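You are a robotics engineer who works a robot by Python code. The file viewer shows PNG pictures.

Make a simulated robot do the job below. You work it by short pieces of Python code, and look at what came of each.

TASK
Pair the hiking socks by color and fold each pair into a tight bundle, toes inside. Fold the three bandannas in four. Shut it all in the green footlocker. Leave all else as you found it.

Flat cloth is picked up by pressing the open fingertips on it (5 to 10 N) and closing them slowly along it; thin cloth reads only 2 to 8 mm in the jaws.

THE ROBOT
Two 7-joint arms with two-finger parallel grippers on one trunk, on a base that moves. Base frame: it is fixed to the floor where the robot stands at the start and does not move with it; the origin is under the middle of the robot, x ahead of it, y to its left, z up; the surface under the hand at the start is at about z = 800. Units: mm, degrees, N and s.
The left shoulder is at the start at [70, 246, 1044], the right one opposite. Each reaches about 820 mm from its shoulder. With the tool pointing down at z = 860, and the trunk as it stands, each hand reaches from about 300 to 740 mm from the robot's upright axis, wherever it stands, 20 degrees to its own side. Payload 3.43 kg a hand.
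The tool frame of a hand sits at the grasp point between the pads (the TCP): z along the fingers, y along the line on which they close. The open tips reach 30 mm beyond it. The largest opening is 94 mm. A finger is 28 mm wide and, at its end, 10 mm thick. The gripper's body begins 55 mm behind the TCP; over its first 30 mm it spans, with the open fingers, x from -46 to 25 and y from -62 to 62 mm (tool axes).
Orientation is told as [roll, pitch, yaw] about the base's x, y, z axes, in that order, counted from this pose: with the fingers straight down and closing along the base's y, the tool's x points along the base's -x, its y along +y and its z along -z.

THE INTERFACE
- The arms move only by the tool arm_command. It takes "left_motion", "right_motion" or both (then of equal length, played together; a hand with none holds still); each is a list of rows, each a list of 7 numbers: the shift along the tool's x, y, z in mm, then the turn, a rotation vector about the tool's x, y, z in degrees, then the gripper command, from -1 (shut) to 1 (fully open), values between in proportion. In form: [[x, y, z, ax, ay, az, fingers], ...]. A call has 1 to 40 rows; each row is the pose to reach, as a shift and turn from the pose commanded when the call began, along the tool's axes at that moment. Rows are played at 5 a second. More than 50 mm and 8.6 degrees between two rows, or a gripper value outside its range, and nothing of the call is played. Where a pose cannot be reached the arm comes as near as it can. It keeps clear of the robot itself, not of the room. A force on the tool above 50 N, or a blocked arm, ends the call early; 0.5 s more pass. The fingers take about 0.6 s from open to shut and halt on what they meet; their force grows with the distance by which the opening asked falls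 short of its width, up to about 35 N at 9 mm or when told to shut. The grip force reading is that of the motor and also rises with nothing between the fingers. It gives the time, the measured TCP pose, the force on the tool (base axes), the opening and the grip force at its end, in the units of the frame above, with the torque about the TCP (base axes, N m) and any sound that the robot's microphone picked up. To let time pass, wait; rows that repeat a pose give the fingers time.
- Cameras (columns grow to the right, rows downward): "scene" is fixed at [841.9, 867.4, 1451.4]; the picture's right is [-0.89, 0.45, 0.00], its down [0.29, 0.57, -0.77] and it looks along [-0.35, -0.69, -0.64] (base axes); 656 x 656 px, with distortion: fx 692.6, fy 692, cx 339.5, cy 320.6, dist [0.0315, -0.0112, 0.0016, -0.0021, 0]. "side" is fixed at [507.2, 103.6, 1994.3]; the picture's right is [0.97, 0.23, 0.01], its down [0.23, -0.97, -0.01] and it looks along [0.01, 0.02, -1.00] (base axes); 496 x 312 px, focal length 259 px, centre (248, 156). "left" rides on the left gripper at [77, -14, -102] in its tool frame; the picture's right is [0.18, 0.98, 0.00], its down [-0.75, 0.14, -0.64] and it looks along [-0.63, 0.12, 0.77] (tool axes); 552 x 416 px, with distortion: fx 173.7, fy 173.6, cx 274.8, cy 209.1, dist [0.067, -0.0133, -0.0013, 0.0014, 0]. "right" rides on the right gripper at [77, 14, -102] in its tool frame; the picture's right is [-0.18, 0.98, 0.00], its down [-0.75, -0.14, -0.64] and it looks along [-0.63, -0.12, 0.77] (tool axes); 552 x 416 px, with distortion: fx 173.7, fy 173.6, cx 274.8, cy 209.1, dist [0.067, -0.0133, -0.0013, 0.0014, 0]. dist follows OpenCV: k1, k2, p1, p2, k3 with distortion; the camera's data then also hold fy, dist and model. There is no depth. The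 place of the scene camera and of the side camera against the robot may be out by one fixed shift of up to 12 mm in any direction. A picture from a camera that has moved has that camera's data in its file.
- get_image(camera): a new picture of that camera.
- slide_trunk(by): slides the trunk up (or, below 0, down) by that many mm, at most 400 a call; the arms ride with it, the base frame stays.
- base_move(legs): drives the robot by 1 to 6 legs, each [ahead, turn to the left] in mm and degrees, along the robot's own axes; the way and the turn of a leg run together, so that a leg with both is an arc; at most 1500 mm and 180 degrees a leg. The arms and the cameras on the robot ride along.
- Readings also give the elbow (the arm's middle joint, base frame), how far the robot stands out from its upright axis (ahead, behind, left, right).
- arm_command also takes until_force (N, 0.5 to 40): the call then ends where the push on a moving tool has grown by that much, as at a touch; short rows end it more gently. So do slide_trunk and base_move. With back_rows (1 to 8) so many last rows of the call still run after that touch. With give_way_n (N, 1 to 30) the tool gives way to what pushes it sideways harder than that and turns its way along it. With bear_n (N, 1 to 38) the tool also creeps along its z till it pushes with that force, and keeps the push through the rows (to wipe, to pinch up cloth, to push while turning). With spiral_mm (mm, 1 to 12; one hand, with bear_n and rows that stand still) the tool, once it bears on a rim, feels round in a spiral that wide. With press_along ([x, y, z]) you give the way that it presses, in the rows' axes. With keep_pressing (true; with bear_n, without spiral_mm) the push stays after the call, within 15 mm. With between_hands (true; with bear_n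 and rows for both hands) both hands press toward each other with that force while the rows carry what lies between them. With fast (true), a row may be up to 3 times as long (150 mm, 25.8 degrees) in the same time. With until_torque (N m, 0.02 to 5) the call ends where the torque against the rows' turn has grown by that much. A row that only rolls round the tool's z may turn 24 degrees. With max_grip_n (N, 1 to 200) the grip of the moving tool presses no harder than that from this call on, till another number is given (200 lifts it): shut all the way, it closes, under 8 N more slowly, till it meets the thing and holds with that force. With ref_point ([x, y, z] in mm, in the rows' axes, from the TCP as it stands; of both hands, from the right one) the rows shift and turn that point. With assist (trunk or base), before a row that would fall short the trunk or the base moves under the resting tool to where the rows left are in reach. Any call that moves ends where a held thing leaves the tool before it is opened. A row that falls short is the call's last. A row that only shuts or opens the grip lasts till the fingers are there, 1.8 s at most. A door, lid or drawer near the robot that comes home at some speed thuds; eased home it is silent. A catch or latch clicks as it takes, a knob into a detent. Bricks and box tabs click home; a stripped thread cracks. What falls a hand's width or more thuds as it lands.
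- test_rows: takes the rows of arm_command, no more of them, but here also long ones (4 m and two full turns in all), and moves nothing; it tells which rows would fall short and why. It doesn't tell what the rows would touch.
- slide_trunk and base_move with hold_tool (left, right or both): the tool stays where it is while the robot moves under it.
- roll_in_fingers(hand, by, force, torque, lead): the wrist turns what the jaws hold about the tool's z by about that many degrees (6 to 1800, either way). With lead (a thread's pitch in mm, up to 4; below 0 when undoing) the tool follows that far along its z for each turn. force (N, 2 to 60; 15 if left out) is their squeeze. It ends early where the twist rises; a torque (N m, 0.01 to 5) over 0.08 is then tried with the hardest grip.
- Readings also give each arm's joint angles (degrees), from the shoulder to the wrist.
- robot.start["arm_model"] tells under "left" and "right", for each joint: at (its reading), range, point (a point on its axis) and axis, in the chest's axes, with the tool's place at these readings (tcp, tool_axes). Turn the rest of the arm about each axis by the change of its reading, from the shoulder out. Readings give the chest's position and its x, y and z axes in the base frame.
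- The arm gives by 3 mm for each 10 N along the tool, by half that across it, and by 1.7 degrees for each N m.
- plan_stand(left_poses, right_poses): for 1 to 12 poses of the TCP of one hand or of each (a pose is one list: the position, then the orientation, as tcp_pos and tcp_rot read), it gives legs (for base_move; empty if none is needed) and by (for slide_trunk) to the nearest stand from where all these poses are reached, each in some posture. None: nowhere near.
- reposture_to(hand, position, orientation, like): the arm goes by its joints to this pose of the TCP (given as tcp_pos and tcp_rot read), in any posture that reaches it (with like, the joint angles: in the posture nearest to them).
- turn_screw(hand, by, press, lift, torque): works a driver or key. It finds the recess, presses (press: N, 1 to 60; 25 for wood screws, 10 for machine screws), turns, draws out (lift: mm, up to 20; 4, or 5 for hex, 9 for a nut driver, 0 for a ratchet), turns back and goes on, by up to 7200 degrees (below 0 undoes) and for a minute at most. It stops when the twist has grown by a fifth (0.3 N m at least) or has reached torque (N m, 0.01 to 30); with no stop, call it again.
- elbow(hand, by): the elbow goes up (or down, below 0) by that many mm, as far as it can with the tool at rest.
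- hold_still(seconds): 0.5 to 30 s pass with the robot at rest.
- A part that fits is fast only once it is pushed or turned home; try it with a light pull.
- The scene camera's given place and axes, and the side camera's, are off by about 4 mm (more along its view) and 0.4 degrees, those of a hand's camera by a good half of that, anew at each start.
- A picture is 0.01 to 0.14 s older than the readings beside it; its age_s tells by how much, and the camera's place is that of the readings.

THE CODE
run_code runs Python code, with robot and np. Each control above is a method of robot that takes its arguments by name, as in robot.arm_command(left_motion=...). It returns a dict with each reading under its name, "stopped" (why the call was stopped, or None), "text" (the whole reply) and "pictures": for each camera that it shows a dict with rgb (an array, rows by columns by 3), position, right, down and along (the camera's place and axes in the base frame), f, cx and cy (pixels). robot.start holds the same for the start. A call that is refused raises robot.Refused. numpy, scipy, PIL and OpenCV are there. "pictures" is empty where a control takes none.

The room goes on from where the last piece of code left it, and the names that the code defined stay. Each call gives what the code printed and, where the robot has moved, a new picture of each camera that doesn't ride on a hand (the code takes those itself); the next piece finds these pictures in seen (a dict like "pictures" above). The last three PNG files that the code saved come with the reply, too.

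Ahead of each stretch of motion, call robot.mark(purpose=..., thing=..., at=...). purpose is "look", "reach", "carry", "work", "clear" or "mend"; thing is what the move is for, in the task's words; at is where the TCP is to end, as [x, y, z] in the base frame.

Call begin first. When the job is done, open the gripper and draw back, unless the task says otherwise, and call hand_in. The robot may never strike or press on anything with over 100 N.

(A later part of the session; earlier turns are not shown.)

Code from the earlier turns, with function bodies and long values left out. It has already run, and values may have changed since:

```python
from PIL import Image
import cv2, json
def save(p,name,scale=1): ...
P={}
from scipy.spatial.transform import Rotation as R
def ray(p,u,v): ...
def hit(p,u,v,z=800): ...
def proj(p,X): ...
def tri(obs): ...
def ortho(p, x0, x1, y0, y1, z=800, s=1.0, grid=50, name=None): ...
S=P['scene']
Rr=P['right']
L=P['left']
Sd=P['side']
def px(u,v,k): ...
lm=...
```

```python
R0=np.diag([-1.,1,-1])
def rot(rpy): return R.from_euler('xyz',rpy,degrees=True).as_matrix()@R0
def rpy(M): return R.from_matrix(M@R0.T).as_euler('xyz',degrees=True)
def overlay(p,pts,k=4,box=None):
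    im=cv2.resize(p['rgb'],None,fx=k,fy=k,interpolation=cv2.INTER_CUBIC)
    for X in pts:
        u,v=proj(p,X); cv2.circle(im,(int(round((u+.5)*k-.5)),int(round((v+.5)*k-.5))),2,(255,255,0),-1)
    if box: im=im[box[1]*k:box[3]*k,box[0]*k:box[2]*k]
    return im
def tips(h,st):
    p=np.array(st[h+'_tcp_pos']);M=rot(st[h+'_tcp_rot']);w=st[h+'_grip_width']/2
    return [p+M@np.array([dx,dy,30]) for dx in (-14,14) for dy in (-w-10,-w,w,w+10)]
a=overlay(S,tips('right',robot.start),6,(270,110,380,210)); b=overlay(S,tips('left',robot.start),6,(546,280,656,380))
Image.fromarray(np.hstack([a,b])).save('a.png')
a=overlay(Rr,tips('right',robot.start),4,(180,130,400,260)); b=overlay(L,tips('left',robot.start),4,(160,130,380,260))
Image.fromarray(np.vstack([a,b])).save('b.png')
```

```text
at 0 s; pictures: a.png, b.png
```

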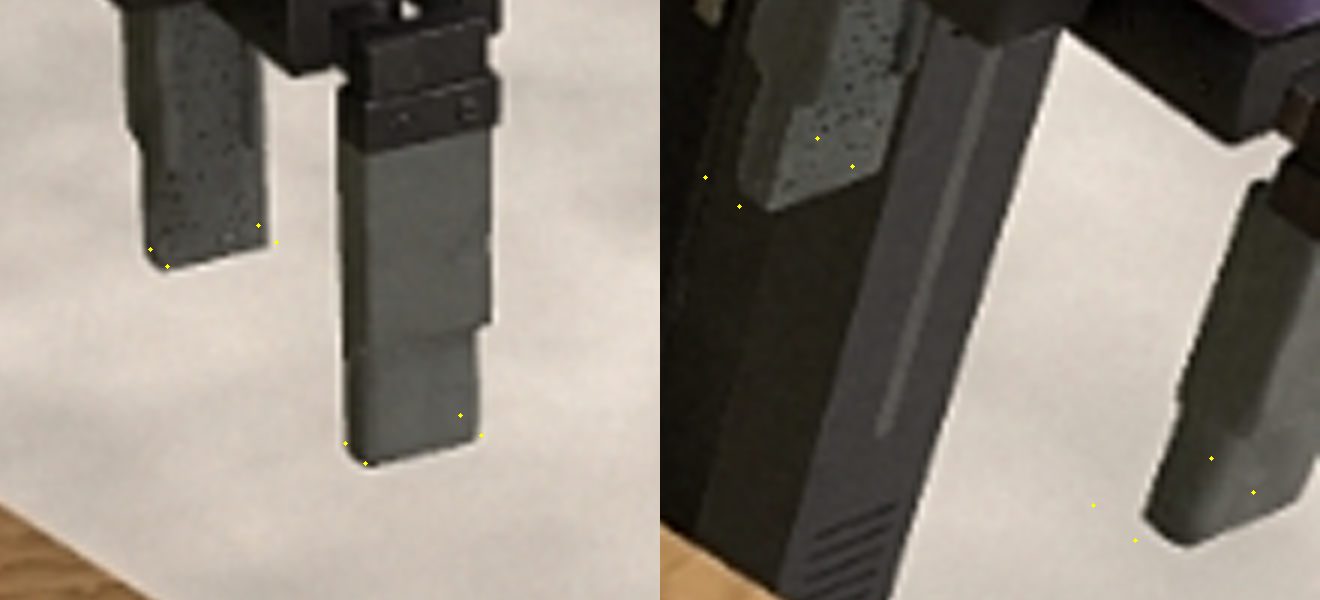

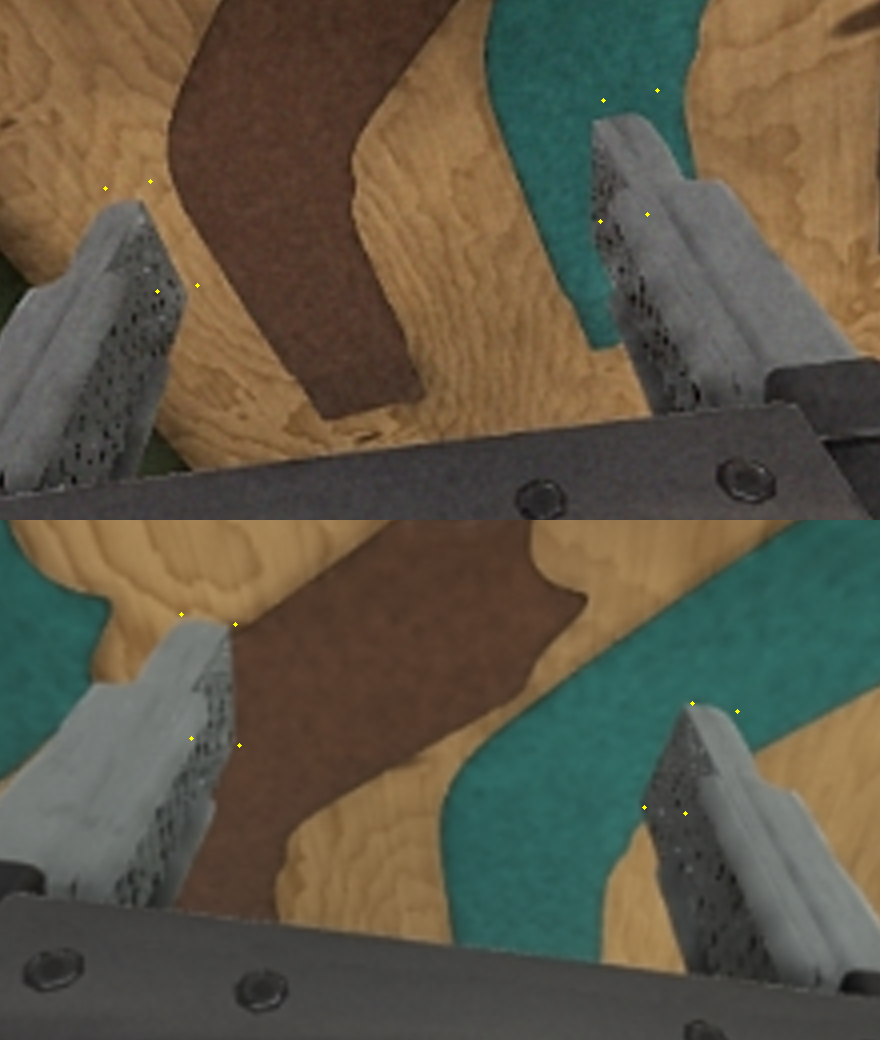

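```python
from scipy.optimize import least_squares
def corr(p,c):
    # c: shift (3, camera axes), rotvec deg (3, camera axes)
    B=np.stack([p['right'],p['down'],p['along']],1)
    q=dict(p); q['position']=p['position']+B@c[:3]
    B2=B@R.from_rotvec(np.radians(c[3:])).as_matrix()
    q['right'],q['down'],q['along']=B2[:,0],B2[:,1],B2[:,2]
    return q
st0=robot.start
def tp(h,dx,dy): return np.array(st0[h+'_tcp_pos'])+rot(st0[h+'_tcp_rot'])@np.array([dx,dy,30.])
def cp(o,u,v,k): a=px(u,v,k); return (a[0]+o[0],a[1]+o[1])
known=[('scene',tp('right',14,-47),cp((270,110),167,270,6)),('scene',tp('right',-14,-47),cp((270,110),269,245,6)),
('scene',tp('right',14,57),cp((270,110),368,467,6)),('scene',tp('right',-14,57),cp((270,110),481,438,6)),
('scene',tp('left',14,-47),cp((546,280),112,212,6)),('scene',tp('left',-14,-47),cp((546,280),222,173,6)),
('scene',tp('left',14,57),cp((546,280),527,550,6)),('scene',tp('left',-14,57),cp((546,280),640,500,6)),
('right',tp('right',14,-47),cp((180,130),140,198,4)),('right',tp('right',-14,-47),cp((180,130),188,296,4)),('right',tp('right',14,47),cp((180,130),592,118,4)),('right',tp('right',-14,47),cp((180,130),592,238,4)),
('left',tp('left',14,-47),cp((160,130),232,106,4)),('left',tp('left',-14,-47),cp((160,130),236,227,4)),('left',tp('left',14,47),cp((160,130),690,183,4)),('left',tp('left',-14,47),cp((160,130),643,292,4))]
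names=['scene','side','left','right']
def nm(p): return [n for n in names if P[n] is p][0]
keys=[k for k in lm if k!='boxFL']
def res(x):
    C={n:corr(P[n],x[6*i:6*i+6]) for i,n in enumerate(names)}
    r=[]
    for i,n in enumerate(names):
        sp,sr=(7,0.4) if i<2 else (1.8,0.25)
        r+=list(x[6*i:6*i+3]/sp)+list(x[6*i+3:6*i+6]/sr)
    for n,X,uv in known:
        r+=list((np.array(proj(C[n],X))-uv)/(0.8 if n=='scene' else 1.2))
    z=x[24]
    for j,k in enumerate(keys):
        X=np.array([x[25+2*j],x[26+2*j],z])
        for p,u,v in lm[k]: r+=list((np.array(proj(C[nm(p)],X))-(u,v))/0.8)
    return np.array(r)
x0=np.r_[np.zeros(24),802,np.concatenate([tri(lm[k])[0][:2] for k in keys])]
sol=least_squares(res,x0)
CC={n:sol.x[6*i:6*i+6] for i,n in enumerate(names)}
print({n:c.round(2) for n,c in CC.items()},sol.x[24],np.abs(sol.fun).max(),np.sqrt((sol.fun**2).mean()))
for j,k in enumerate(keys): print(k,sol.x[25+2*j:27+2*j].round(1))
def cam(n):
    return corr(robot.get_image(camera=n)['pictures'][n],CC[n])
S0,Sd0,L0,R0c=[corr(P[n],CC[n]) for n in names]
e1=hit(S0,*px(475,346,2));e2=hit(S0,*px(1311,868,2));e3=hit(L0,*px(1015,121,2));print(e1,e2,e3,np.degrees(np.arctan2(e1[0]-e3[0],e3[1]-e1[1])))
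```

```text
{'scene': array([-26.02,   1.67,   9.03,   0.31,   1.46,   0.3 ]), 'side': array([ 0.73,  3.16, -1.83, -0.18,  0.  ,  0.18]), 'left': array([ 1.17,  0.38, -1.97,  0.19, -0.09,  0.15]), 'right': array([ 2.45, -2.46, -0.3 ,  0.3 , -0.24,  0.31])} 800.2797151835657 25.83507892482757 6.206902934844258
B2cuffR [7.679e+02 1.000e-01]
B2cuffL [754.5  73.8]
B2toeR [390.3 152.2]
B2toeL [422.9 181.8]
T2cuffR [736.3 189.9]
B1cuffR [690.3 351.7]
B1cuffL [675.8 429.6]
T1cuffR [656.9 544.7]
T2toeR [343.1 310.7]
T2toeL [373.1 342.9]
B1toeR [304.1 498.9]
B1toeL [337.5 529.7]
[ 451.97859946 -331.04488524  800.        ] [245.99523783 532.7678171  800.        ] [202.58276471 723.21401256 800.        ] 13.30924337756499
at 0 s; pictures: none, as the robot has not moved
```

```python
known[:8]=[('scene',tp('right',-14,-47),cp((270,110),167,270,6)),('scene',tp('right',14,-47),cp((270,110),269,245,6)),
('scene',tp('right',-14,57),cp((270,110),368,467,6)),('scene',tp('right',14,57),cp((270,110),481,438,6)),
('scene',tp('left',-14,-47),cp((546,280),112,212,6)),('scene',tp('left',14,-47),cp((546,280),222,173,6)),
('scene',tp('left',-14,57),cp((546,280),527,550,6)),('scene',tp('left',14,57),cp((546,280),640,500,6))]
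sol=least_squares(res,x0)
CC={n:sol.x[6*i:6*i+6] for i,n in enumerate(names)}
np.set_printoptions(suppress=True,precision=1,linewidth=160)
print({n:c.round(2) for n,c in CC.items()},sol.x[24],np.abs(sol.fun).max(),np.sqrt((sol.fun**2).mean()))
for j,k in enumerate(keys): print(k,sol.x[25+2*j:27+2*j].round(1))
S0,Sd0,L0,R0c=[corr(P[n],CC[n]) for n in names]
e1=hit(S0,*px(475,346,2));e2=hit(S0,*px(1311,868,2));e3=hit(L0,*px(1015,121,2));print(e1,e2,e3,np.degrees(np.arctan2(e1[0]-e3[0],e3[1]-e1[1])))
print('box top FL',tri([(S0,*px(468,320,2)),(Sd0,*px(695,667,3)),(R0c,*px(205,398,2))]))
print('box top BL',tri([(S0,*px(86,441,2)),(Sd0,*px(923,680,3))]))
print('box bottoms',hit(S0,*px(124,568,2)),hit(S0,*px(480,441,2)),hit(R0c,*px(304,331,2)))
ortho(S0,200,900,-200,750,z=804,s=1.4,name='o.png');
```

```text
{'scene': array([-2.4, -0.1, 14.5,  0.2,  0. ,  0.4]), 'side': array([ 0.6,  2.4,  0.2, -0.2,  0. , -0.1]), 'left': array([ 1.2,  0.2, -1.5,  0.1, -0.2, -0. ]), 'right': array([ 1.9, -2.7,  0. ,  0.2,  0. , -0.1])} 801.0337610189636 2.067231890321488 0.5673402759546972
B2cuffR [769.6   0.3]
B2cuffL [755.1  74.2]
B2toeR [391.2 151.2]
B2toeL [423.6 181. ]
T2cuffR [735.1 190.5]
B1cuffR [686.9 352.3]
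B1cuffL [671.4 429.9]
T1cuffR [651.2 544.4]
T2toeR [344.4 309.6]
T2toeL [373.9 341.9]
B1toeR [304.9 496.8]
B1toeL [337.5 527.4]
[ 460.3 -334.8  800. ] [247.7 528.7 800. ] [203.3 720.8 800. ] 13.685842467948824
box top FL (array([ 515.4, -171. ,  917.9]), [4.4, 2.4, 6.2])
box top BL (array([ 828.1, -113.3,  914.5]), [0.2, 0.2])
box bottoms [ 830.5 -115.2  800. ] [ 519.2 -165.7  800. ] [ 519.  -170.5  800. ]
at 0 s; pictures: o.png
```

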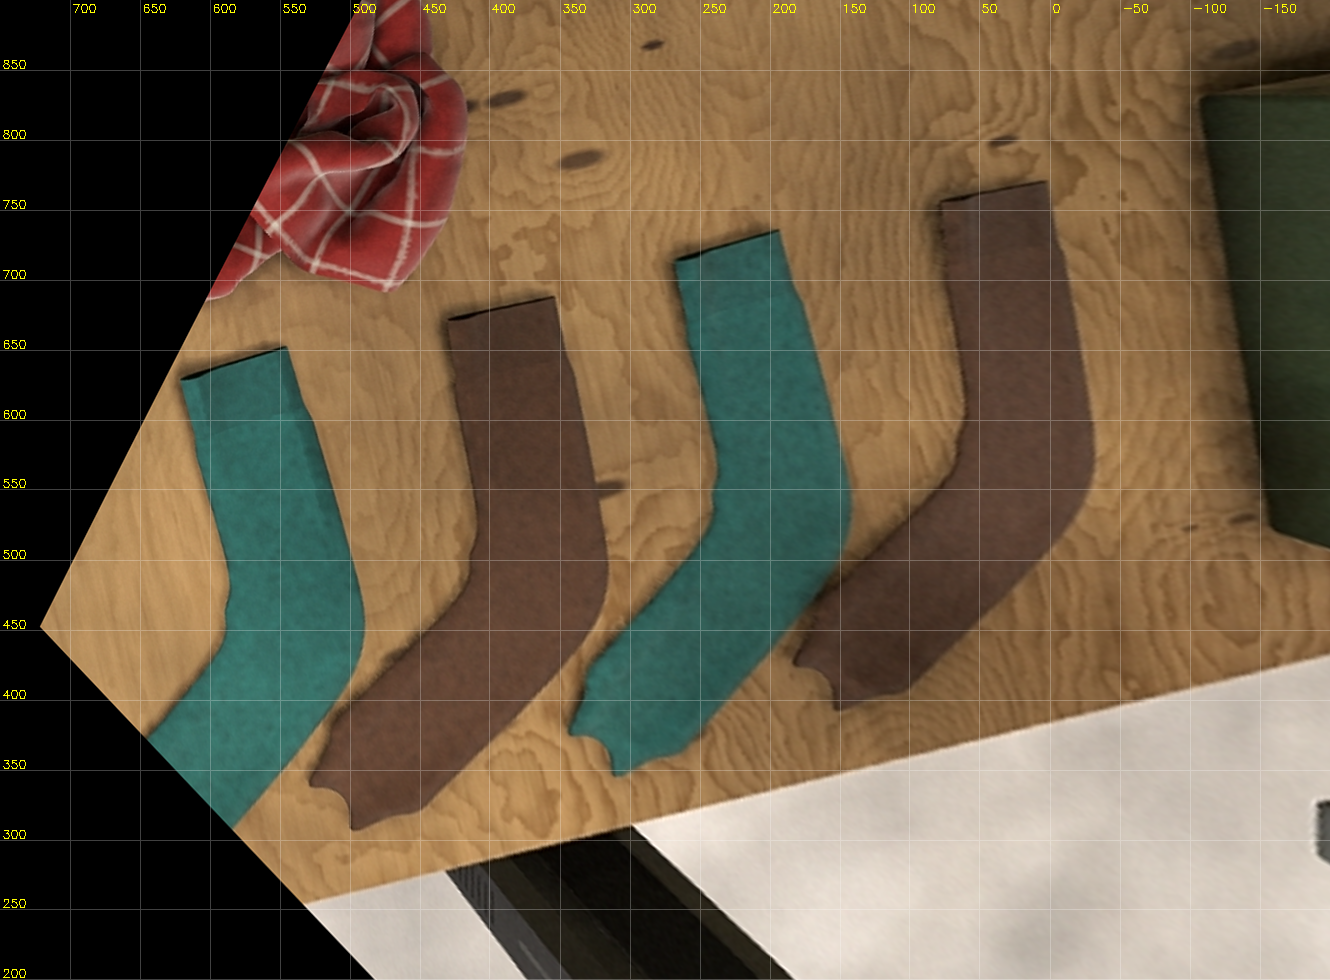

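```python
AM=robot.start['arm_model']
def rodr(a,t):
    K=np.array([[0,-a[2],a[1]],[a[2],0,-a[0]],[-a[1],a[0],0]]);return np.eye(3)+np.sin(t)*K+(1-np.cos(t))*K@K
MD={h:dict(at=np.array(AM[h]['at']),rg=np.array(AM[h]['range']),pt=np.array(AM[h]['point']),ax=np.array([np.array(a)/np.linalg.norm(a) for a in AM[h]['axis']]),tcp=np.array(AM[h]['tcp']),T=np.array(AM[h]['tool_axes']).T) for h in AM}
def fk(h,q):
    m=MD[h];Rm=np.eye(3);t=np.zeros(3);ps=[];axs=[]
    for i in range(7):
        ps.append(Rm@m['pt'][i]+t);axs.append(Rm@m['ax'][i])
        Ri=rodr(m['ax'][i],np.radians(q[i]-m['at'][i]))
        t=t+Rm@(m['pt'][i]-Ri@m['pt'][i]);Rm=Rm@Ri
    return Rm@m['tcp']+t,Rm@m['T'],np.array(ps),np.array(axs)
def ik(h,p,M,q0,it=60):
    q=np.array(q0,float);rg=MD[h]['rg']
    for _ in range(it):
        pp,MM,ps,axs=fk(h,q)
        e=np.r_[p-pp,200*R.from_matrix(M@MM.T).as_rotvec()]
        if np.linalg.norm(e)<0.5:break
        J=np.vstack([np.cross(axs,pp-ps).T,200*axs.T])
        w=np.ones(7)
        for k in range(2):
            Jw=J*w;dq=w*(Jw.T@np.linalg.solve(Jw@Jw.T+100*np.eye(6),e))
            blocked=((q<=rg[:,0]+3.01)&(dq<0))|((q>=rg[:,1]-3.01)&(dq>0))
            if not blocked.any():break
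            w[blocked]=0
        dq=np.degrees(dq);dq*=min(1,15/np.abs(dq).max())
        q=np.clip(q+dq,rg[:,0]+3,rg[:,1]-3)
    return q,np.linalg.norm(e)
def Rz(a): return R.from_euler('z',a,degrees=True).as_matrix()
def tochest(stand,p,M):
    x,y,hd,z=stand;B=Rz(hd);return B.T@(np.array(p,float)-[x,y,z]),B.T@M
for h in MD:
    p,M,ps,ax=fk(h,MD[h]['at']);print(h,np.linalg.norm(ps[3]-ps[1]),np.linalg.norm(ps[5]-ps[3]),np.linalg.norm(p-ps[5]))
    for q4 in (2,10,20,30,45,144):
        q=MD[h]['at'].copy();q[3]=q4;p,M,ps,ax=fk(h,q);print(q4,np.linalg.norm(ps[5]-ps[1]).round(),end='; ')
    print()
TH=13.7
def uv(p): return (Rz(-TH)@np.array([p[0],p[1],0.]))[:2]
def xy(u,v): return (Rz(TH)@np.array([u,v,0.]))[:2]
print(hit(L0,*px(837,212,2),801),hit(L0,*px(850,265,2),801),hit(S0,*px(862,1289,2),802))
ortho(L0,150,700,200,800,z=802,s=1.4,name='o.png');
```

```text
left 291.101150805008 335.76905753806443 190.00136841612482
2 625.0; 10 627.0; 20 625.0; 30 618.0; 45 600.0; 144 253.0; 
right 291.0939882580882 335.7744629956245 190.00005263157166
2 625.0; 10 627.0; 20 625.0; 30 618.0; 45 599.0; 144 253.0; 
[258.6 654.1 801. ] [286.7 686.8 801. ] [627.9 620.9 802. ]
at 0 s; pictures: o.png
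```

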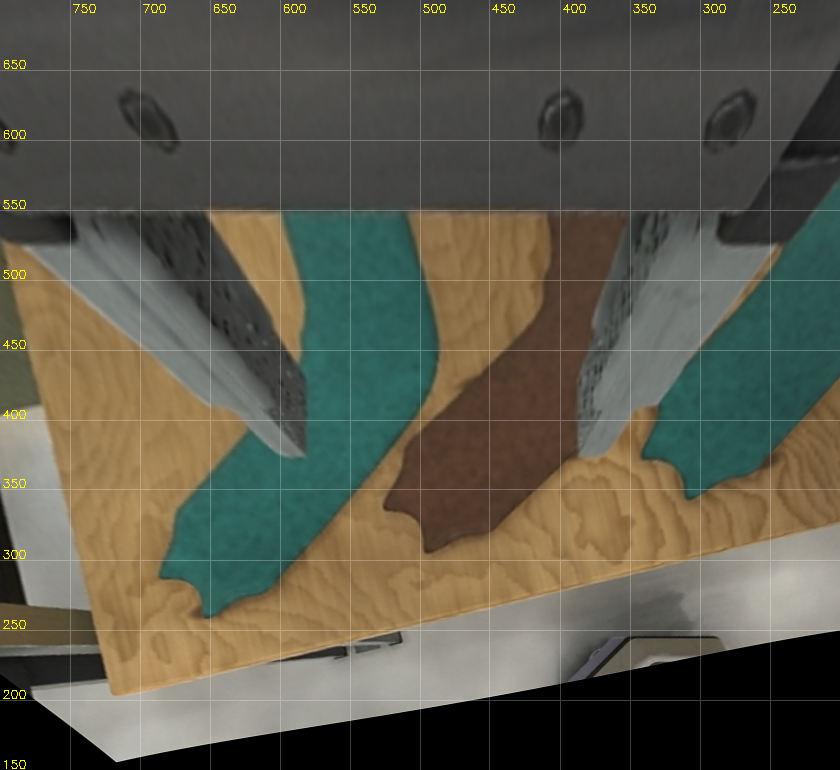

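```python
SK={'T1':dict(c=np.array([639.5,582.6]),t=np.array([272.7,670.4]),la=16.5),
'B1':dict(c=np.array([679.1,391.1]),t=np.array([321.2,512.1]),la=11.3),
'T2':dict(c=np.array([724.,228.5]),t=np.array([359.2,325.8]),la=16.),
'B2':dict(c=np.array([762.3,37.2]),t=np.array([407.4,166.1]),la=11.)}
def dirv(a): return np.array([np.cos(np.radians(a)),np.sin(np.radians(a))])
for k,s in SK.items():
    s['fa']=s['la']-57
    A=np.stack([dirv(s['fa']),dirv(s['la'])],1);l=np.linalg.solve(A,s['c']-s['t']);s['h']=s['t']+l[0]*dirv(s['fa'])
    s['gt']=s['t']+35*dirv(s['fa']);s['gc']=s['c']-30*dirv(s['la'])
    print(k,l,s['h'],np.linalg.norm(s['c']-s['t']),np.degrees(np.arctan2(*(s['c']-s['t'])[::-1])))
def sh(stand,h):
    x,y,hd=stand;return np.array([x,y])+Rz(hd)[:2,:2]@np.array([70,246 if h=='left' else -246])
def marg(stand,ks):
    d=[]
    for k in ks:
        d.append(np.linalg.norm(SK[k]['gt']-sh(stand,'left')));d.append(np.linalg.norm(SK[k]['gc']-sh(stand,'right')))
    d=np.array(d);return min(627-d.max(),d.min()-253),d
for ks in (['T1','T2','B1','B2'],['T1','T2'],['B1','B2']):
  for u in (60,100,130):
    best=max(((marg((*xy(u,v),hd),ks)[0],v,hd) for v in range(-200,500,10) for hd in range(-10,80,2)))
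    print(ks,u,best,xy(u,best[1]),marg((*xy(u,best[1]),best[2]),ks)[1])
```

```text
T1 [224.6 204.4] [443.5 524.5] 377.1618750616239 -13.461462647025337
B1 [225.1 204.7] [478.4 351. ] 377.8007543666371 -18.67953466083379
T2 [231.4 197.8] [533.9 174. ] 377.55308236061325 -14.934349808629419
B2 [231.6 197.6] [568.3  -0.5] 377.58339476200484 -19.961067191575673
['T1', 'T2', 'B1', 'B2'] 60 (np.float64(22.984671819522873), 90, 66) [ 37.  101.6] [596.9 601.1 546.2 433.5 551.3 481.1 604.  444. ]
['T1', 'T2', 'B1', 'B2'] 100 (np.float64(54.92815903602502), 90, 68) [ 75.8 111.1] [570.  564.8 512.8 389.7 520.  439.2 572.1 406.1]
['T1', 'T2', 'B1', 'B2'] 130 (np.float64(81.59892941821226), 90, 68) [105.  118.2] [543.7 544.6 483.3 359.9 490.6 413.4 545.4 378.3]
['T1', 'T2'] 60 (np.float64(68.91080889879777), 180, 62) [ 15.7 189.1] [546.  558.1 557.9 437.7]
['T1', 'T2'] 100 (np.float64(103.72266972400382), 200, 60) [ 49.8 218. ] [493.3 522.5 523.3 402.6]
['T1', 'T2'] 130 (np.float64(126.34648954163026), 230, 56) [ 71.8 254.2] [439.3 497.  500.7 383. ]
['B1', 'B2'] 60 (np.float64(73.28618934530198), 40, 54) [48.8 53.1] [510.8 553.7 552.5 448.8]
['B1', 'B2'] 100 (np.float64(107.97604986371914), 20, 58) [92.4 43.1] [495.  517.4 519.  399.2]
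['B1', 'B2'] 130 (np.float64(131.8148733904386), 60, 52) [112.1  89.1] [429.3 494.4 495.2 385.8]
at 0 s; pictures: none, as the robot has not moved
```

```python
Image.fromarray(Sd0['rgb'][0:60,180:420]).resize((1440,360),Image.LANCZOS).save('a.png')
Image.fromarray(L0['rgb'][30:330,300:552]).resize((1008,1200),Image.LANCZOS).save('b.png')
print('chest FR bottom',tri([(S0,*px(868,268,2)),(Sd0,*px(432,597,3))]))
print('chest FL bottom',tri([(S0,*px(1093,426,2)),(Sd0,*px(483,367,3))]))
for z in (400,600,800,900):
    print(z,[hit(Sd0,*px(*a,3),z)[:2] for a in ((676,35),(672,0))],[hit(L0,*px(*a,2),z)[:2] for a in ((965,220),(1103,250))])
print('base front',[hit(Sd0,*px(*a,3),200)[:2] for a in ((635,440),(575,375),(535,575))])
```

```text
chest FR bottom (array([ 123.9, -167.3,  877.5]), [3.4, 3.4])
chest FL bottom (array([124.2, 165.4, 882.5]), [3.7, 3.7])
400 [array([174.5, 955.4]), array([ 149.4, 1023.9])] [array([ 262.9, 1148.7]), array([ 265.6, 1413.8])]
600 [array([216.4, 848.3]), array([194.4, 908.1])] [array([256.7, 944.1]), array([ 258.6, 1130.6])]
800 [array([258.2, 741.1]), array([239.4, 792.4])] [array([250.5, 739.4]), array([251.6, 847.4])]
900 [array([279.2, 687.5]), array([262. , 734.5])] [array([247.4, 637.1]), array([248.1, 705.7])]
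base front [array([262.5, 127.1]), array([ 92.8, 240.3]), array([ 112.8, -228.8])]
at 0 s; pictures: a.png, b.png
```

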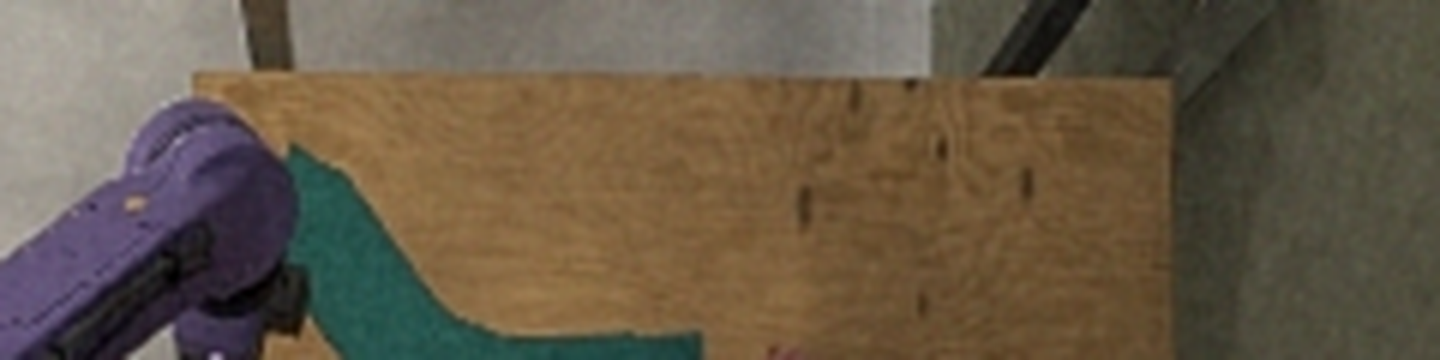

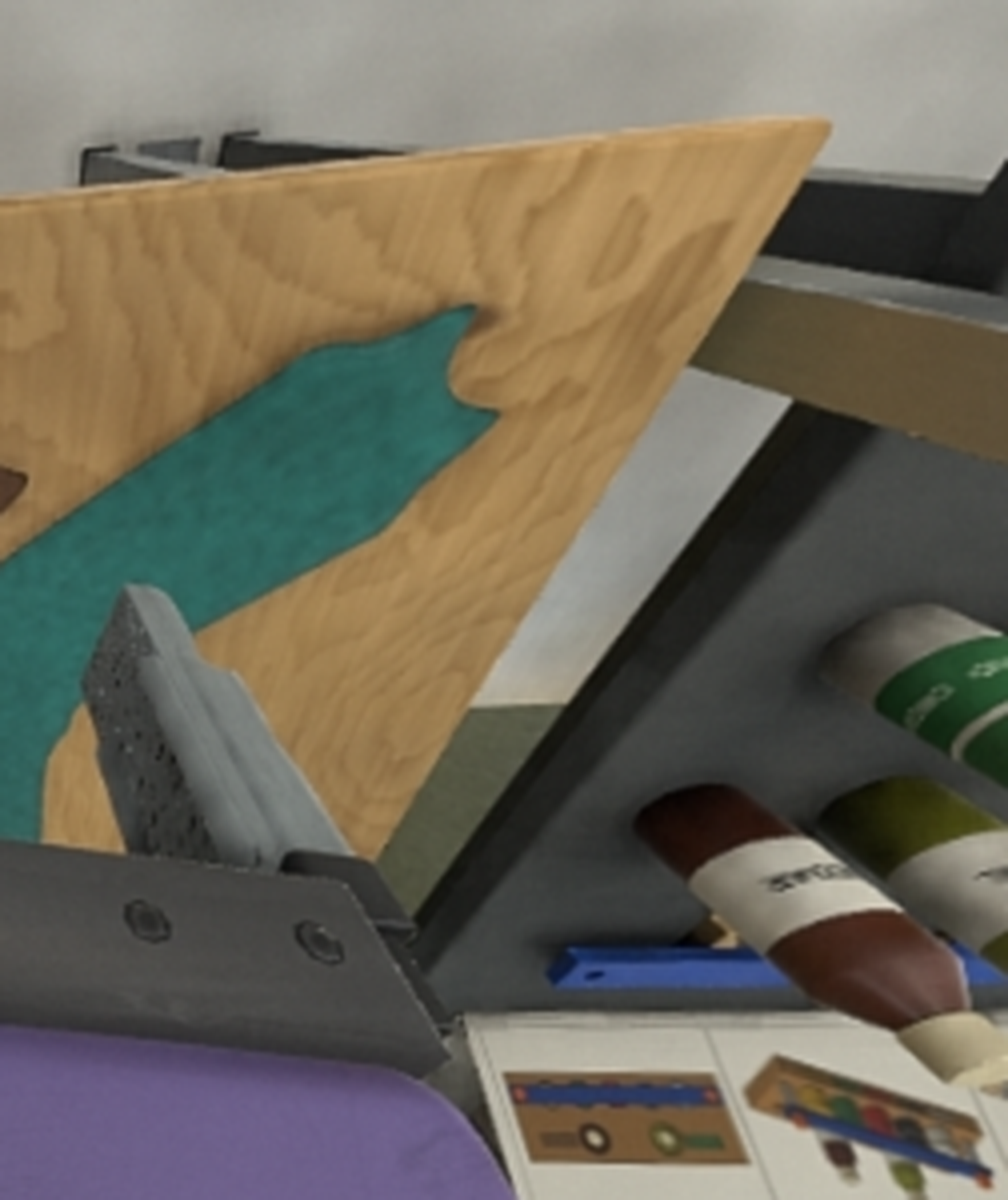

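```python
from scipy.interpolate import PchipInterpolator
ST=dict(robot.start)
def upd(r,quiet=False):
    global ST
    for k,v in r.items():
        if k not in('pictures',): ST[k]=v
    if not quiet: show()
    return r
def show():
    print('t',ST['time_s'],'stopped:',ST.get('stopped'),'base',ST.get('robot x, y, heading'),'chest',ST['chest position'])
    for h in('left','right'):
        print(' ',h,ST[h+'_tcp_pos'],ST[h+'_tcp_rot'],'F',ST[h+'_wrist_force'],'w',ST[h+'_grip_width'],'gf',ST[h+'_gripper_force'],'q',ST[h+'_joint angles'],'el',ST[h+'_elbow'])
    for l in ST['text'].split('\n'):
        if not any(l.startswith(k) for k in ('left_','right_','time_s','trunk tr','robot x','stands','chest')): print('  >',l)
def pose(h): return np.array(ST[h+'_tcp_pos'],float),rot(ST[h+'_tcp_rot'])
GR={'left':94.,'right':94.}
def g(w): return float(np.clip(w/47.-1,-1,1))
def stand():
    c=ST['chest position'];a=ST['chest axes'][0];return (c[0],c[1],np.degrees(np.arctan2(a[1],a[0])),c[2])
def curve(h,wps,step,astep):
    # wps: list of (pos,M or None,width or None)
    p0,M0=pose(h);Ps=[p0];Ms=[M0];Ws=[GR[h]]
    for p,M,w in wps:
        Ps.append(np.array(p,float) if p is not None else Ps[-1]);Ms.append(Ms[-1] if M is None else M);Ws.append(Ws[-1] if w is None else w)
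    ang=[np.degrees(R.from_matrix(Ms[i].T@Ms[i+1]).magnitude()) for i in range(len(Ms)-1)]
    d=[max(np.linalg.norm(Ps[i+1]-Ps[i])/step,ang[i]/astep,abs(Ws[i+1]-Ws[i])/30,0.3) for i in range(len(ang))]
    return np.array(Ps),Ms,np.array(Ws),np.array(d)
def sample(Ps,Ms,Ws,s,ts):
    Pi=PchipInterpolator(s,Ps)(ts);Wi=np.interp(ts,s,Ws)
    Q=R.from_matrix(np.array(Ms)).as_quat()
    for i in range(1,len(Q)):
        if Q[i]@Q[i-1]<0:Q[i]*=-1
    Qi=PchipInterpolator(s,Q)(ts)
    return Pi,R.from_quat(Qi).as_matrix(),Wi
def ease(n,a=True,b=True):
    v=np.ones(n)
    if n>=4:
        if a: v[0]=.45;v[1]=.8
        if b: v[-1]=.35;v[-2]=.7
    return np.cumsum(v)/v.sum()
def plan(W,step=40,astep=7.5,sync=False,ein=True,eout=True):
    C={h:curve(h,w,step,astep) for h,w in W.items()}
    if sync:
        d=np.max([c[3] for c in C.values()],0);C={h:(*c[:3],d) for h,c in C.items()}
    n=max(1,int(np.ceil(max(c[3].sum() for c in C.values())+(0.75*ein+0.95*eout))))
    while True:
        out={};ok=True
        for h,(Ps,Ms,Ws,d) in C.items():
            s=np.r_[0,np.cumsum(d)]/d.sum()
            Pi,Mi,Wi=sample(Ps,Ms,Ws,s,np.clip(ease(n,ein,eout),0,1))
            PP=np.vstack([Ps[:1],Pi]);MM=R.from_matrix(np.concatenate([[Ms[0]],Mi]))
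            if np.linalg.norm(np.diff(PP,axis=0),axis=1).max()>49 or np.degrees((MM[:-1].inv()*MM[1:]).magnitude().max())>8.4: ok=False
            out[h]=(Pi,Mi,Wi)
        if ok: return out
        n+=1
def rows(h,T):
    p0,M0=pose(h)
    return [[*map(float,M0.T@(p-p0)),*map(float,R.from_matrix(M0.T@M).as_rotvec(degrees=True)),g(w)] for p,M,w in zip(*T)]
def sim(TT,st=None,q0=None,verbose=True):
    st=st or stand();out={}
    for h,T in TT.items():
        q=np.array(ST[h+'_joint angles']) if q0 is None else q0[h];qs=[];es=[];el=[]
        for p,M,w in zip(*T):
            q,e=ik(h,*tochest(st,p,M),q);qs.append(q);es.append(e);el.append(Rz(st[2])@fk(h,q)[2][3]+[st[0],st[1],st[3]])
        qs=np.array(qs);el=np.array(el);out[h]=qs[-1]
        if verbose: print(h,'n',len(qs),'maxerr',round(max(es),1),'qend',qs[-1].round(0),'qmin',qs.min(0).round(0),'qmax',qs.max(0).round(0),'elbow zmin',el[:,2].min().round(0))
    return out
def test(TT):
    r=robot.test_rows(**{h+'_motion':rows(h,tuple(x[:40] for x in T)) for h,T in TT.items()});print('TEST',r['text'][:900]);return r
def run(TT,quiet=False,**kw):
    n=len(next(iter(TT.values()))[0]);i=0
    k=int(np.ceil(n/np.ceil(n/40)))
    while i<n:
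        r=robot.arm_command(**{h+'_motion':rows(h,tuple(x[i:i+k] for x in T)) for h,T in TT.items()},**kw)
        for h,T in TT.items(): GR[h]=float(T[2][min(i+k,n)-1])
        upd(r,True);i+=k
        if r['stopped']: break
    if not quiet: show()
    return r
def go(W,step=40,astep=7.5,sync=False,quiet=False,ein=True,eout=True,**kw):
    return run(plan(W,step,astep,sync,ein,eout),quiet,**kw)
def Y(yaw,lean=0,roll=0):
    # lean>0: the wrist leans toward the hand's heading (yaw direction), away from its camera
    return Rz(yaw)@rot([roll,lean,0])
def V(p,z): return np.array([p[0],p[1],z],float)
print(Y(0,30)[:,2])
robot.mark(purpose='reach',thing='teal hiking sock',at=[300,646,900])
r=upd(robot.base_move(legs=[[0,56],[175,0]]))
print(stand())
```

```text
[-0.5  0.  -0.9]
t 4.3 stopped: None base [102.8, 144.0, 55.0] chest [101.5, 143.7, 1044.1]
  left [-99.0, 677.6, 971.5] [0.1, -0.1, 54.7] F [-0.2, 0.0, 0.2] w 94.0 gf 0.1 q [159.0, -14.4, -54.5, 122.0, 49.1, -70.7, -47.7] el [48.0, 410.0, 1305.0]
  right [302.8, 589.3, 1041.1] [0.0, 0.1, 54.8] F [0.7, -0.5, 0.0] w 94.0 gf 0.1 q [118.9, -3.4, 83.7, 62.7, 79.1, 118.8, -154.1] el [450.0, 291.0, 1180.0]
(101.5, 143.7, np.float64(54.75872642608756), 1044.1)
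at 4 s; pictures: scene, side
```

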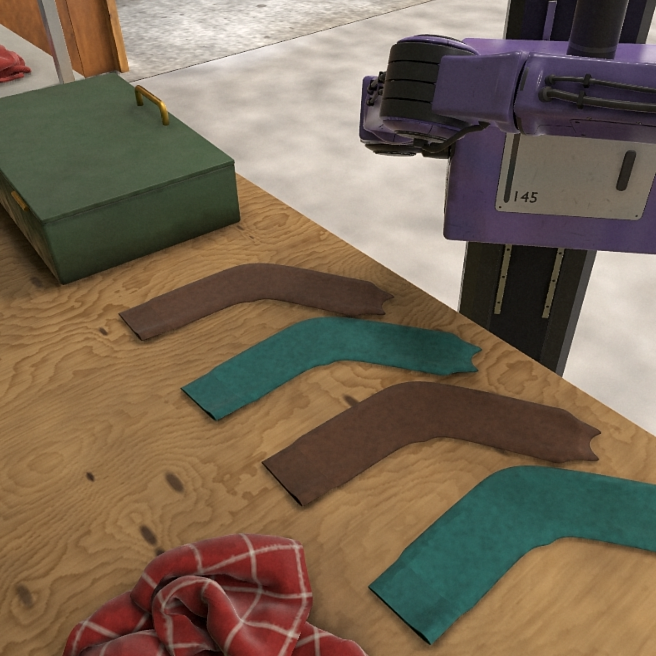

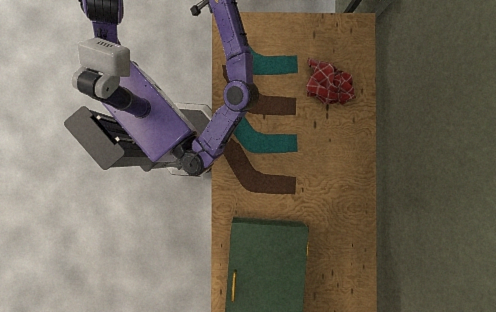

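```python
L1=cam('left');R1=cam('right')
save(L1,'a.png',2);save(R1,'b.png',2)
```

```text
at 4 s; pictures: a.png, b.png
```

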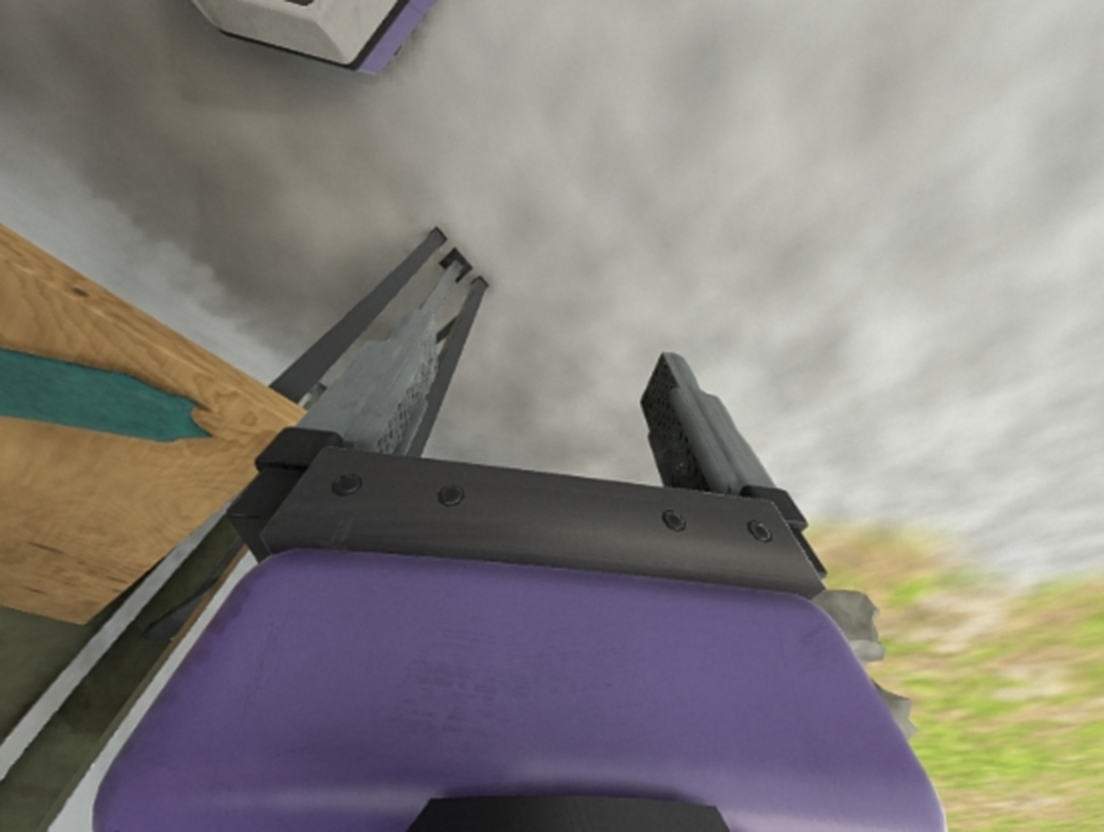

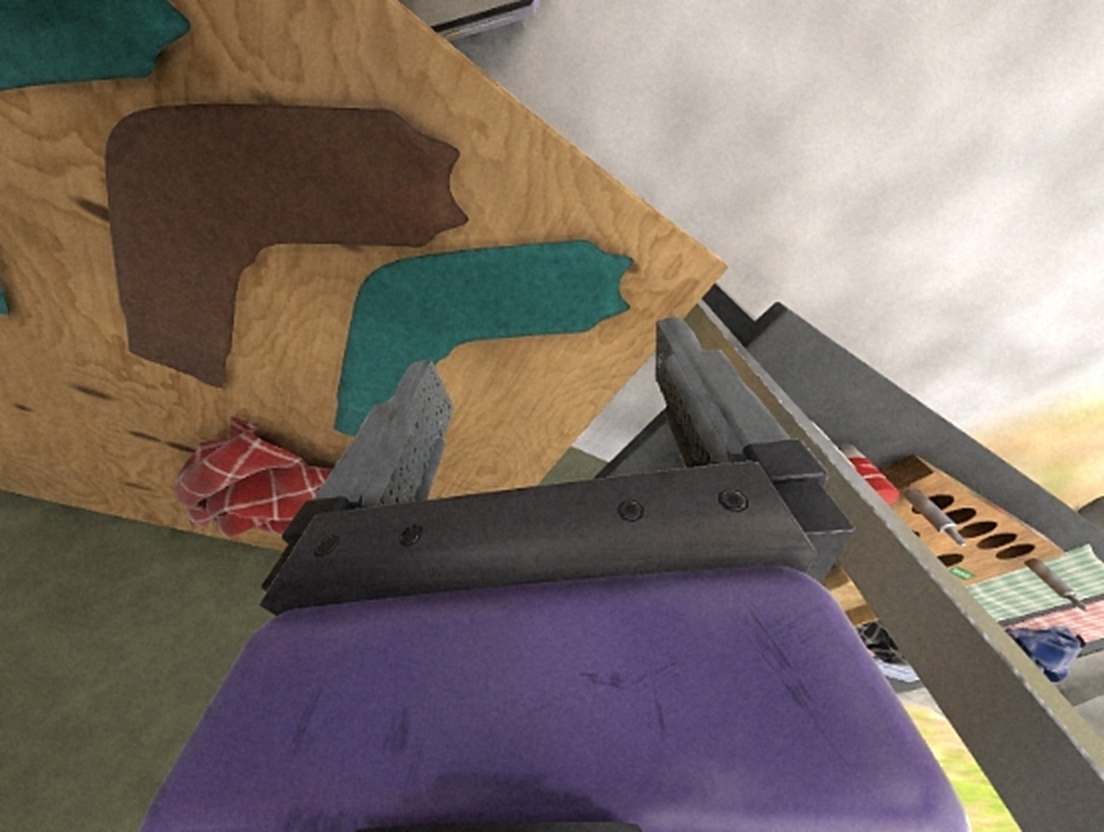

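```python
Image.fromarray(R1['rgb'][200:380,392:552]).resize((1120,1260),Image.LANCZOS).save('a.png')
ortho(R1,-600,1200,600,3000,z=800,s=0.55,grid=100,name='b.png')
print('post foot',hit(L1,*px(455,262,2),0),'legs',hit(L1,*px(437,234,2),0),hit(L1,*px(480,283,2),0))
def bearing(p,pts):
    return [(p['position'][:2].round(0),round(float(np.degrees(np.arctan2(*ray(p,*a)[1::-1]))),1)) for a in pts]
print(bearing(R1,[px(*a,2) for a in ((880,630),(1000,810),(1100,740),(900,520),(1050,720))]))
print(bearing(L0,[px(*a,2) for a in ((950,240),(1100,285),(985,200),(1100,207))]))
```

```text
post foot [249.8 772.    0. ] legs [252.6 692.8   0. ] [216.1 851.5   0. ]
[(array([244., 535.]), 83.8), (array([244., 535.]), 83.8), (array([244., 535.]), 92.5), (array([244., 535.]), 92.4), (array([244., 535.]), 90.7)]
[(array([242., 458.]), 85.9), (array([242., 458.]), 85.9), (array([242., 458.]), 90.6), (array([242., 458.]), 91.8)]
at 4 s; pictures: a.png, b.png
```

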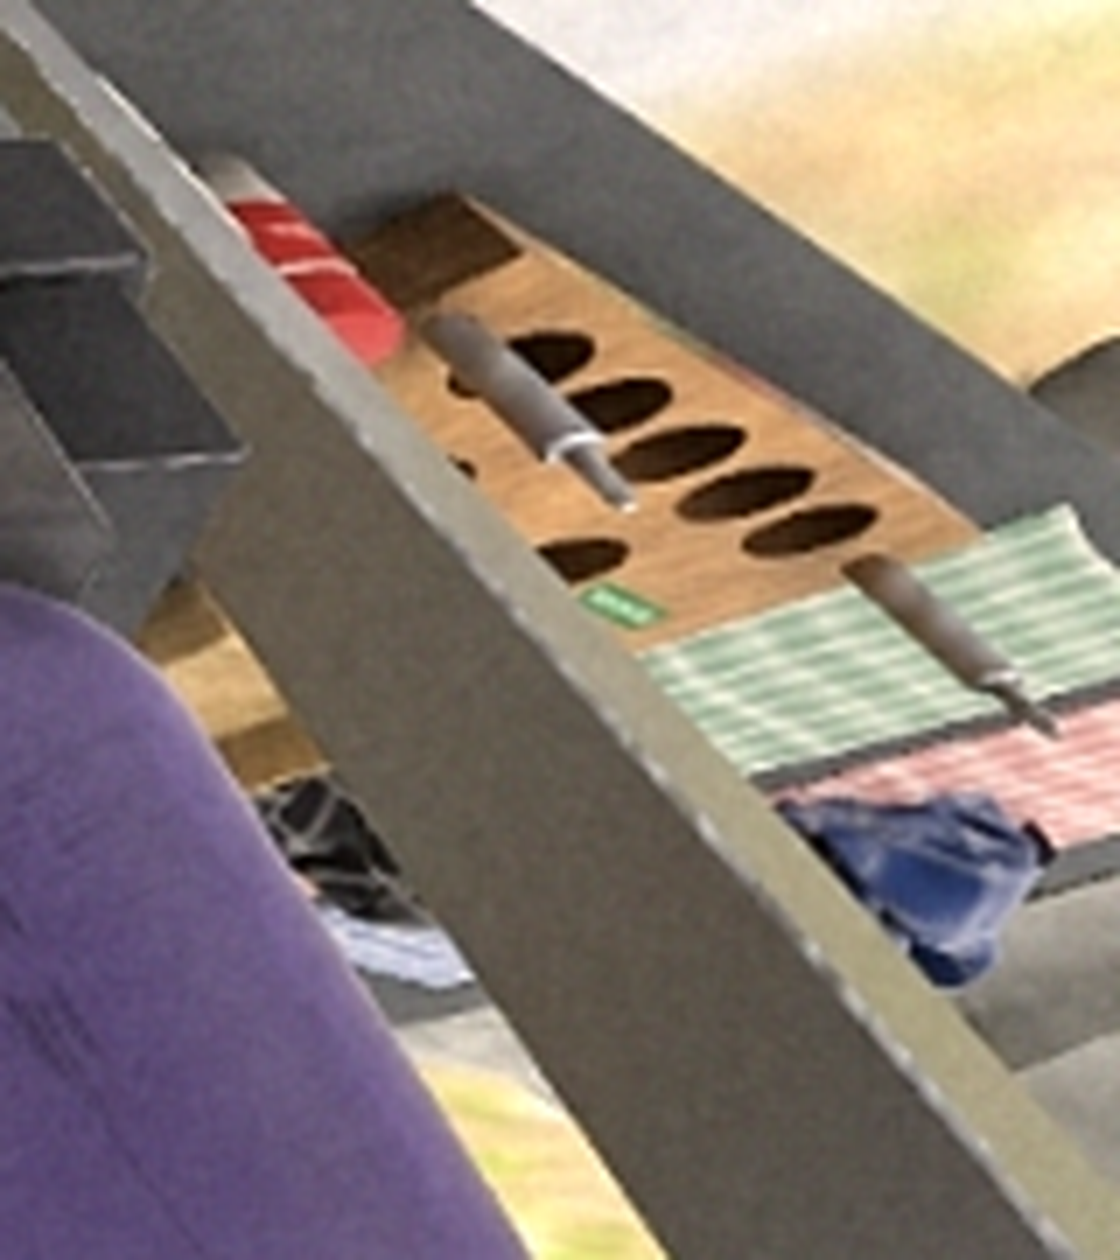

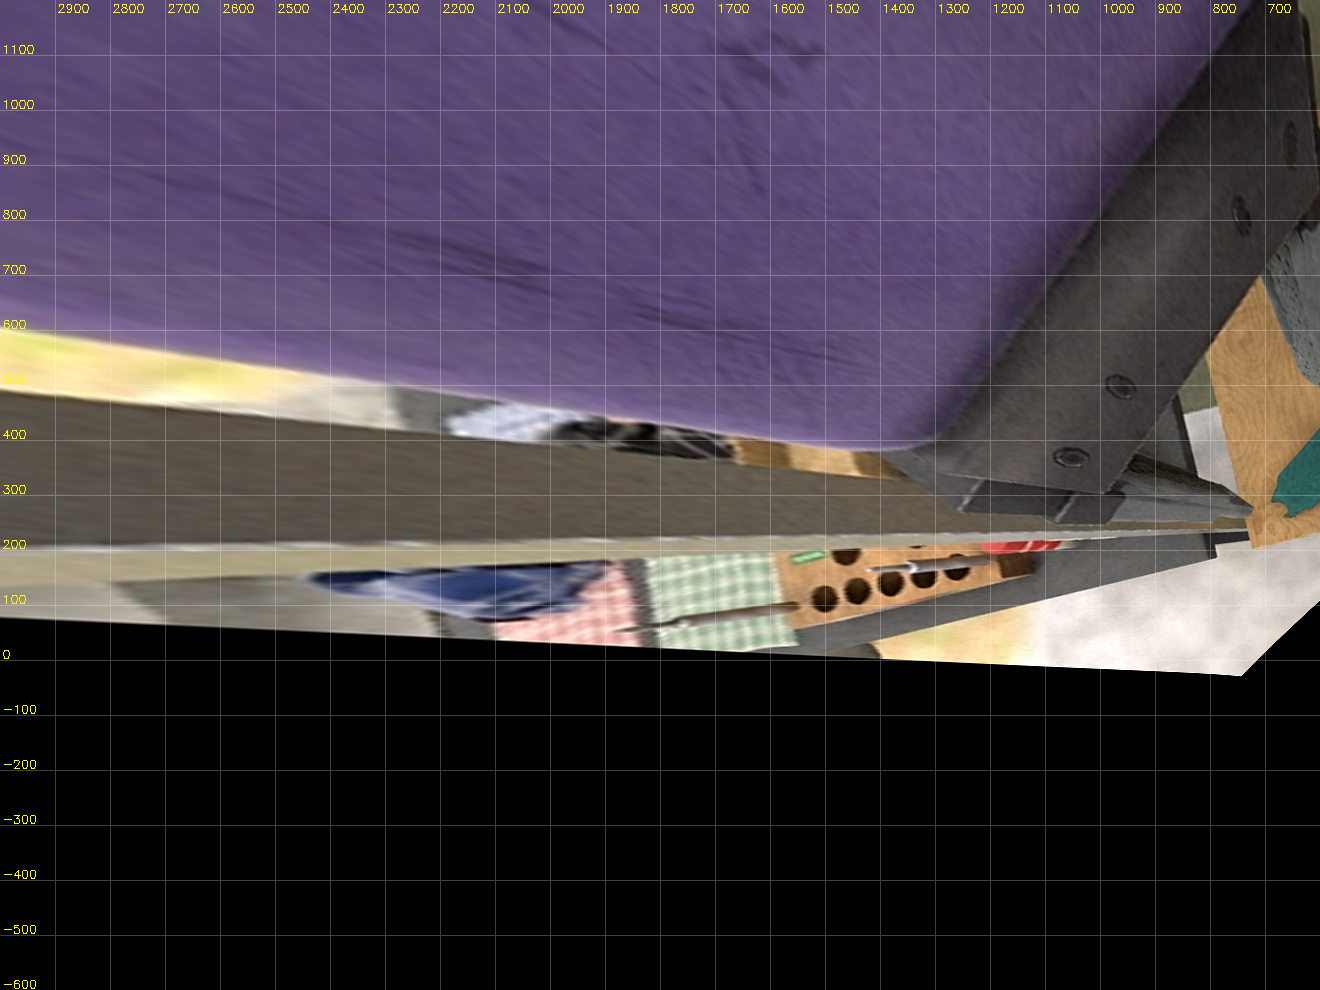

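```python
def grasps(k,dt=45,dc=32):
    s=SK[k];return s['t']+dt*dirv(s['fa']),s['c']-dc*dirv(s['la'])
gt,gc=grasps('T1');print(gt,gc)
TT=plan({'left':[([110,610,945],Y(15),70),(V(gt-[25,15],885),Y(-33),46),(V(gt,845),Y(-37),44)],
 'right':[([500,580,985],Y(30),65),(V(gc-[8,0],890),Y(17),44),(V(gc,845),Y(16.5),42)]},step=42)
sim(TT);test(TT)
```

```text
[306.9 641.2] [608.8 573.5]
left n 15 maxerr 27.9 qend [142. -20.   4.  93.  33. -55. -73.] qmin [142. -20. -52.  93.  33. -70. -73.] qmax [167. -17.   5. 128.  50. -55. -49.] elbow zmin 1240.0
right n 15 maxerr 0.4 qend [  97.   21.   74.   56.   72.  100. -139.] qmin [  97.   -2.   74.   56.   72.  100. -153.] qmax [ 119.   21.   83.   66.   79.  119. -139.] elbow zmin 1070.0
TEST left hand would fall short: row 3, 4, 5, 6, 7, 8, 9, 10, 11, 12, 13, 14, 15 (row 3: the arm would meet the robot's body; short by 18.0 mm and 3.0 degrees; the last pose is in reach with the trunk moved by 100.0 mm; with assist the robot looks for a place from which the rows are in reach)
at 4 s; pictures: scene, side
```

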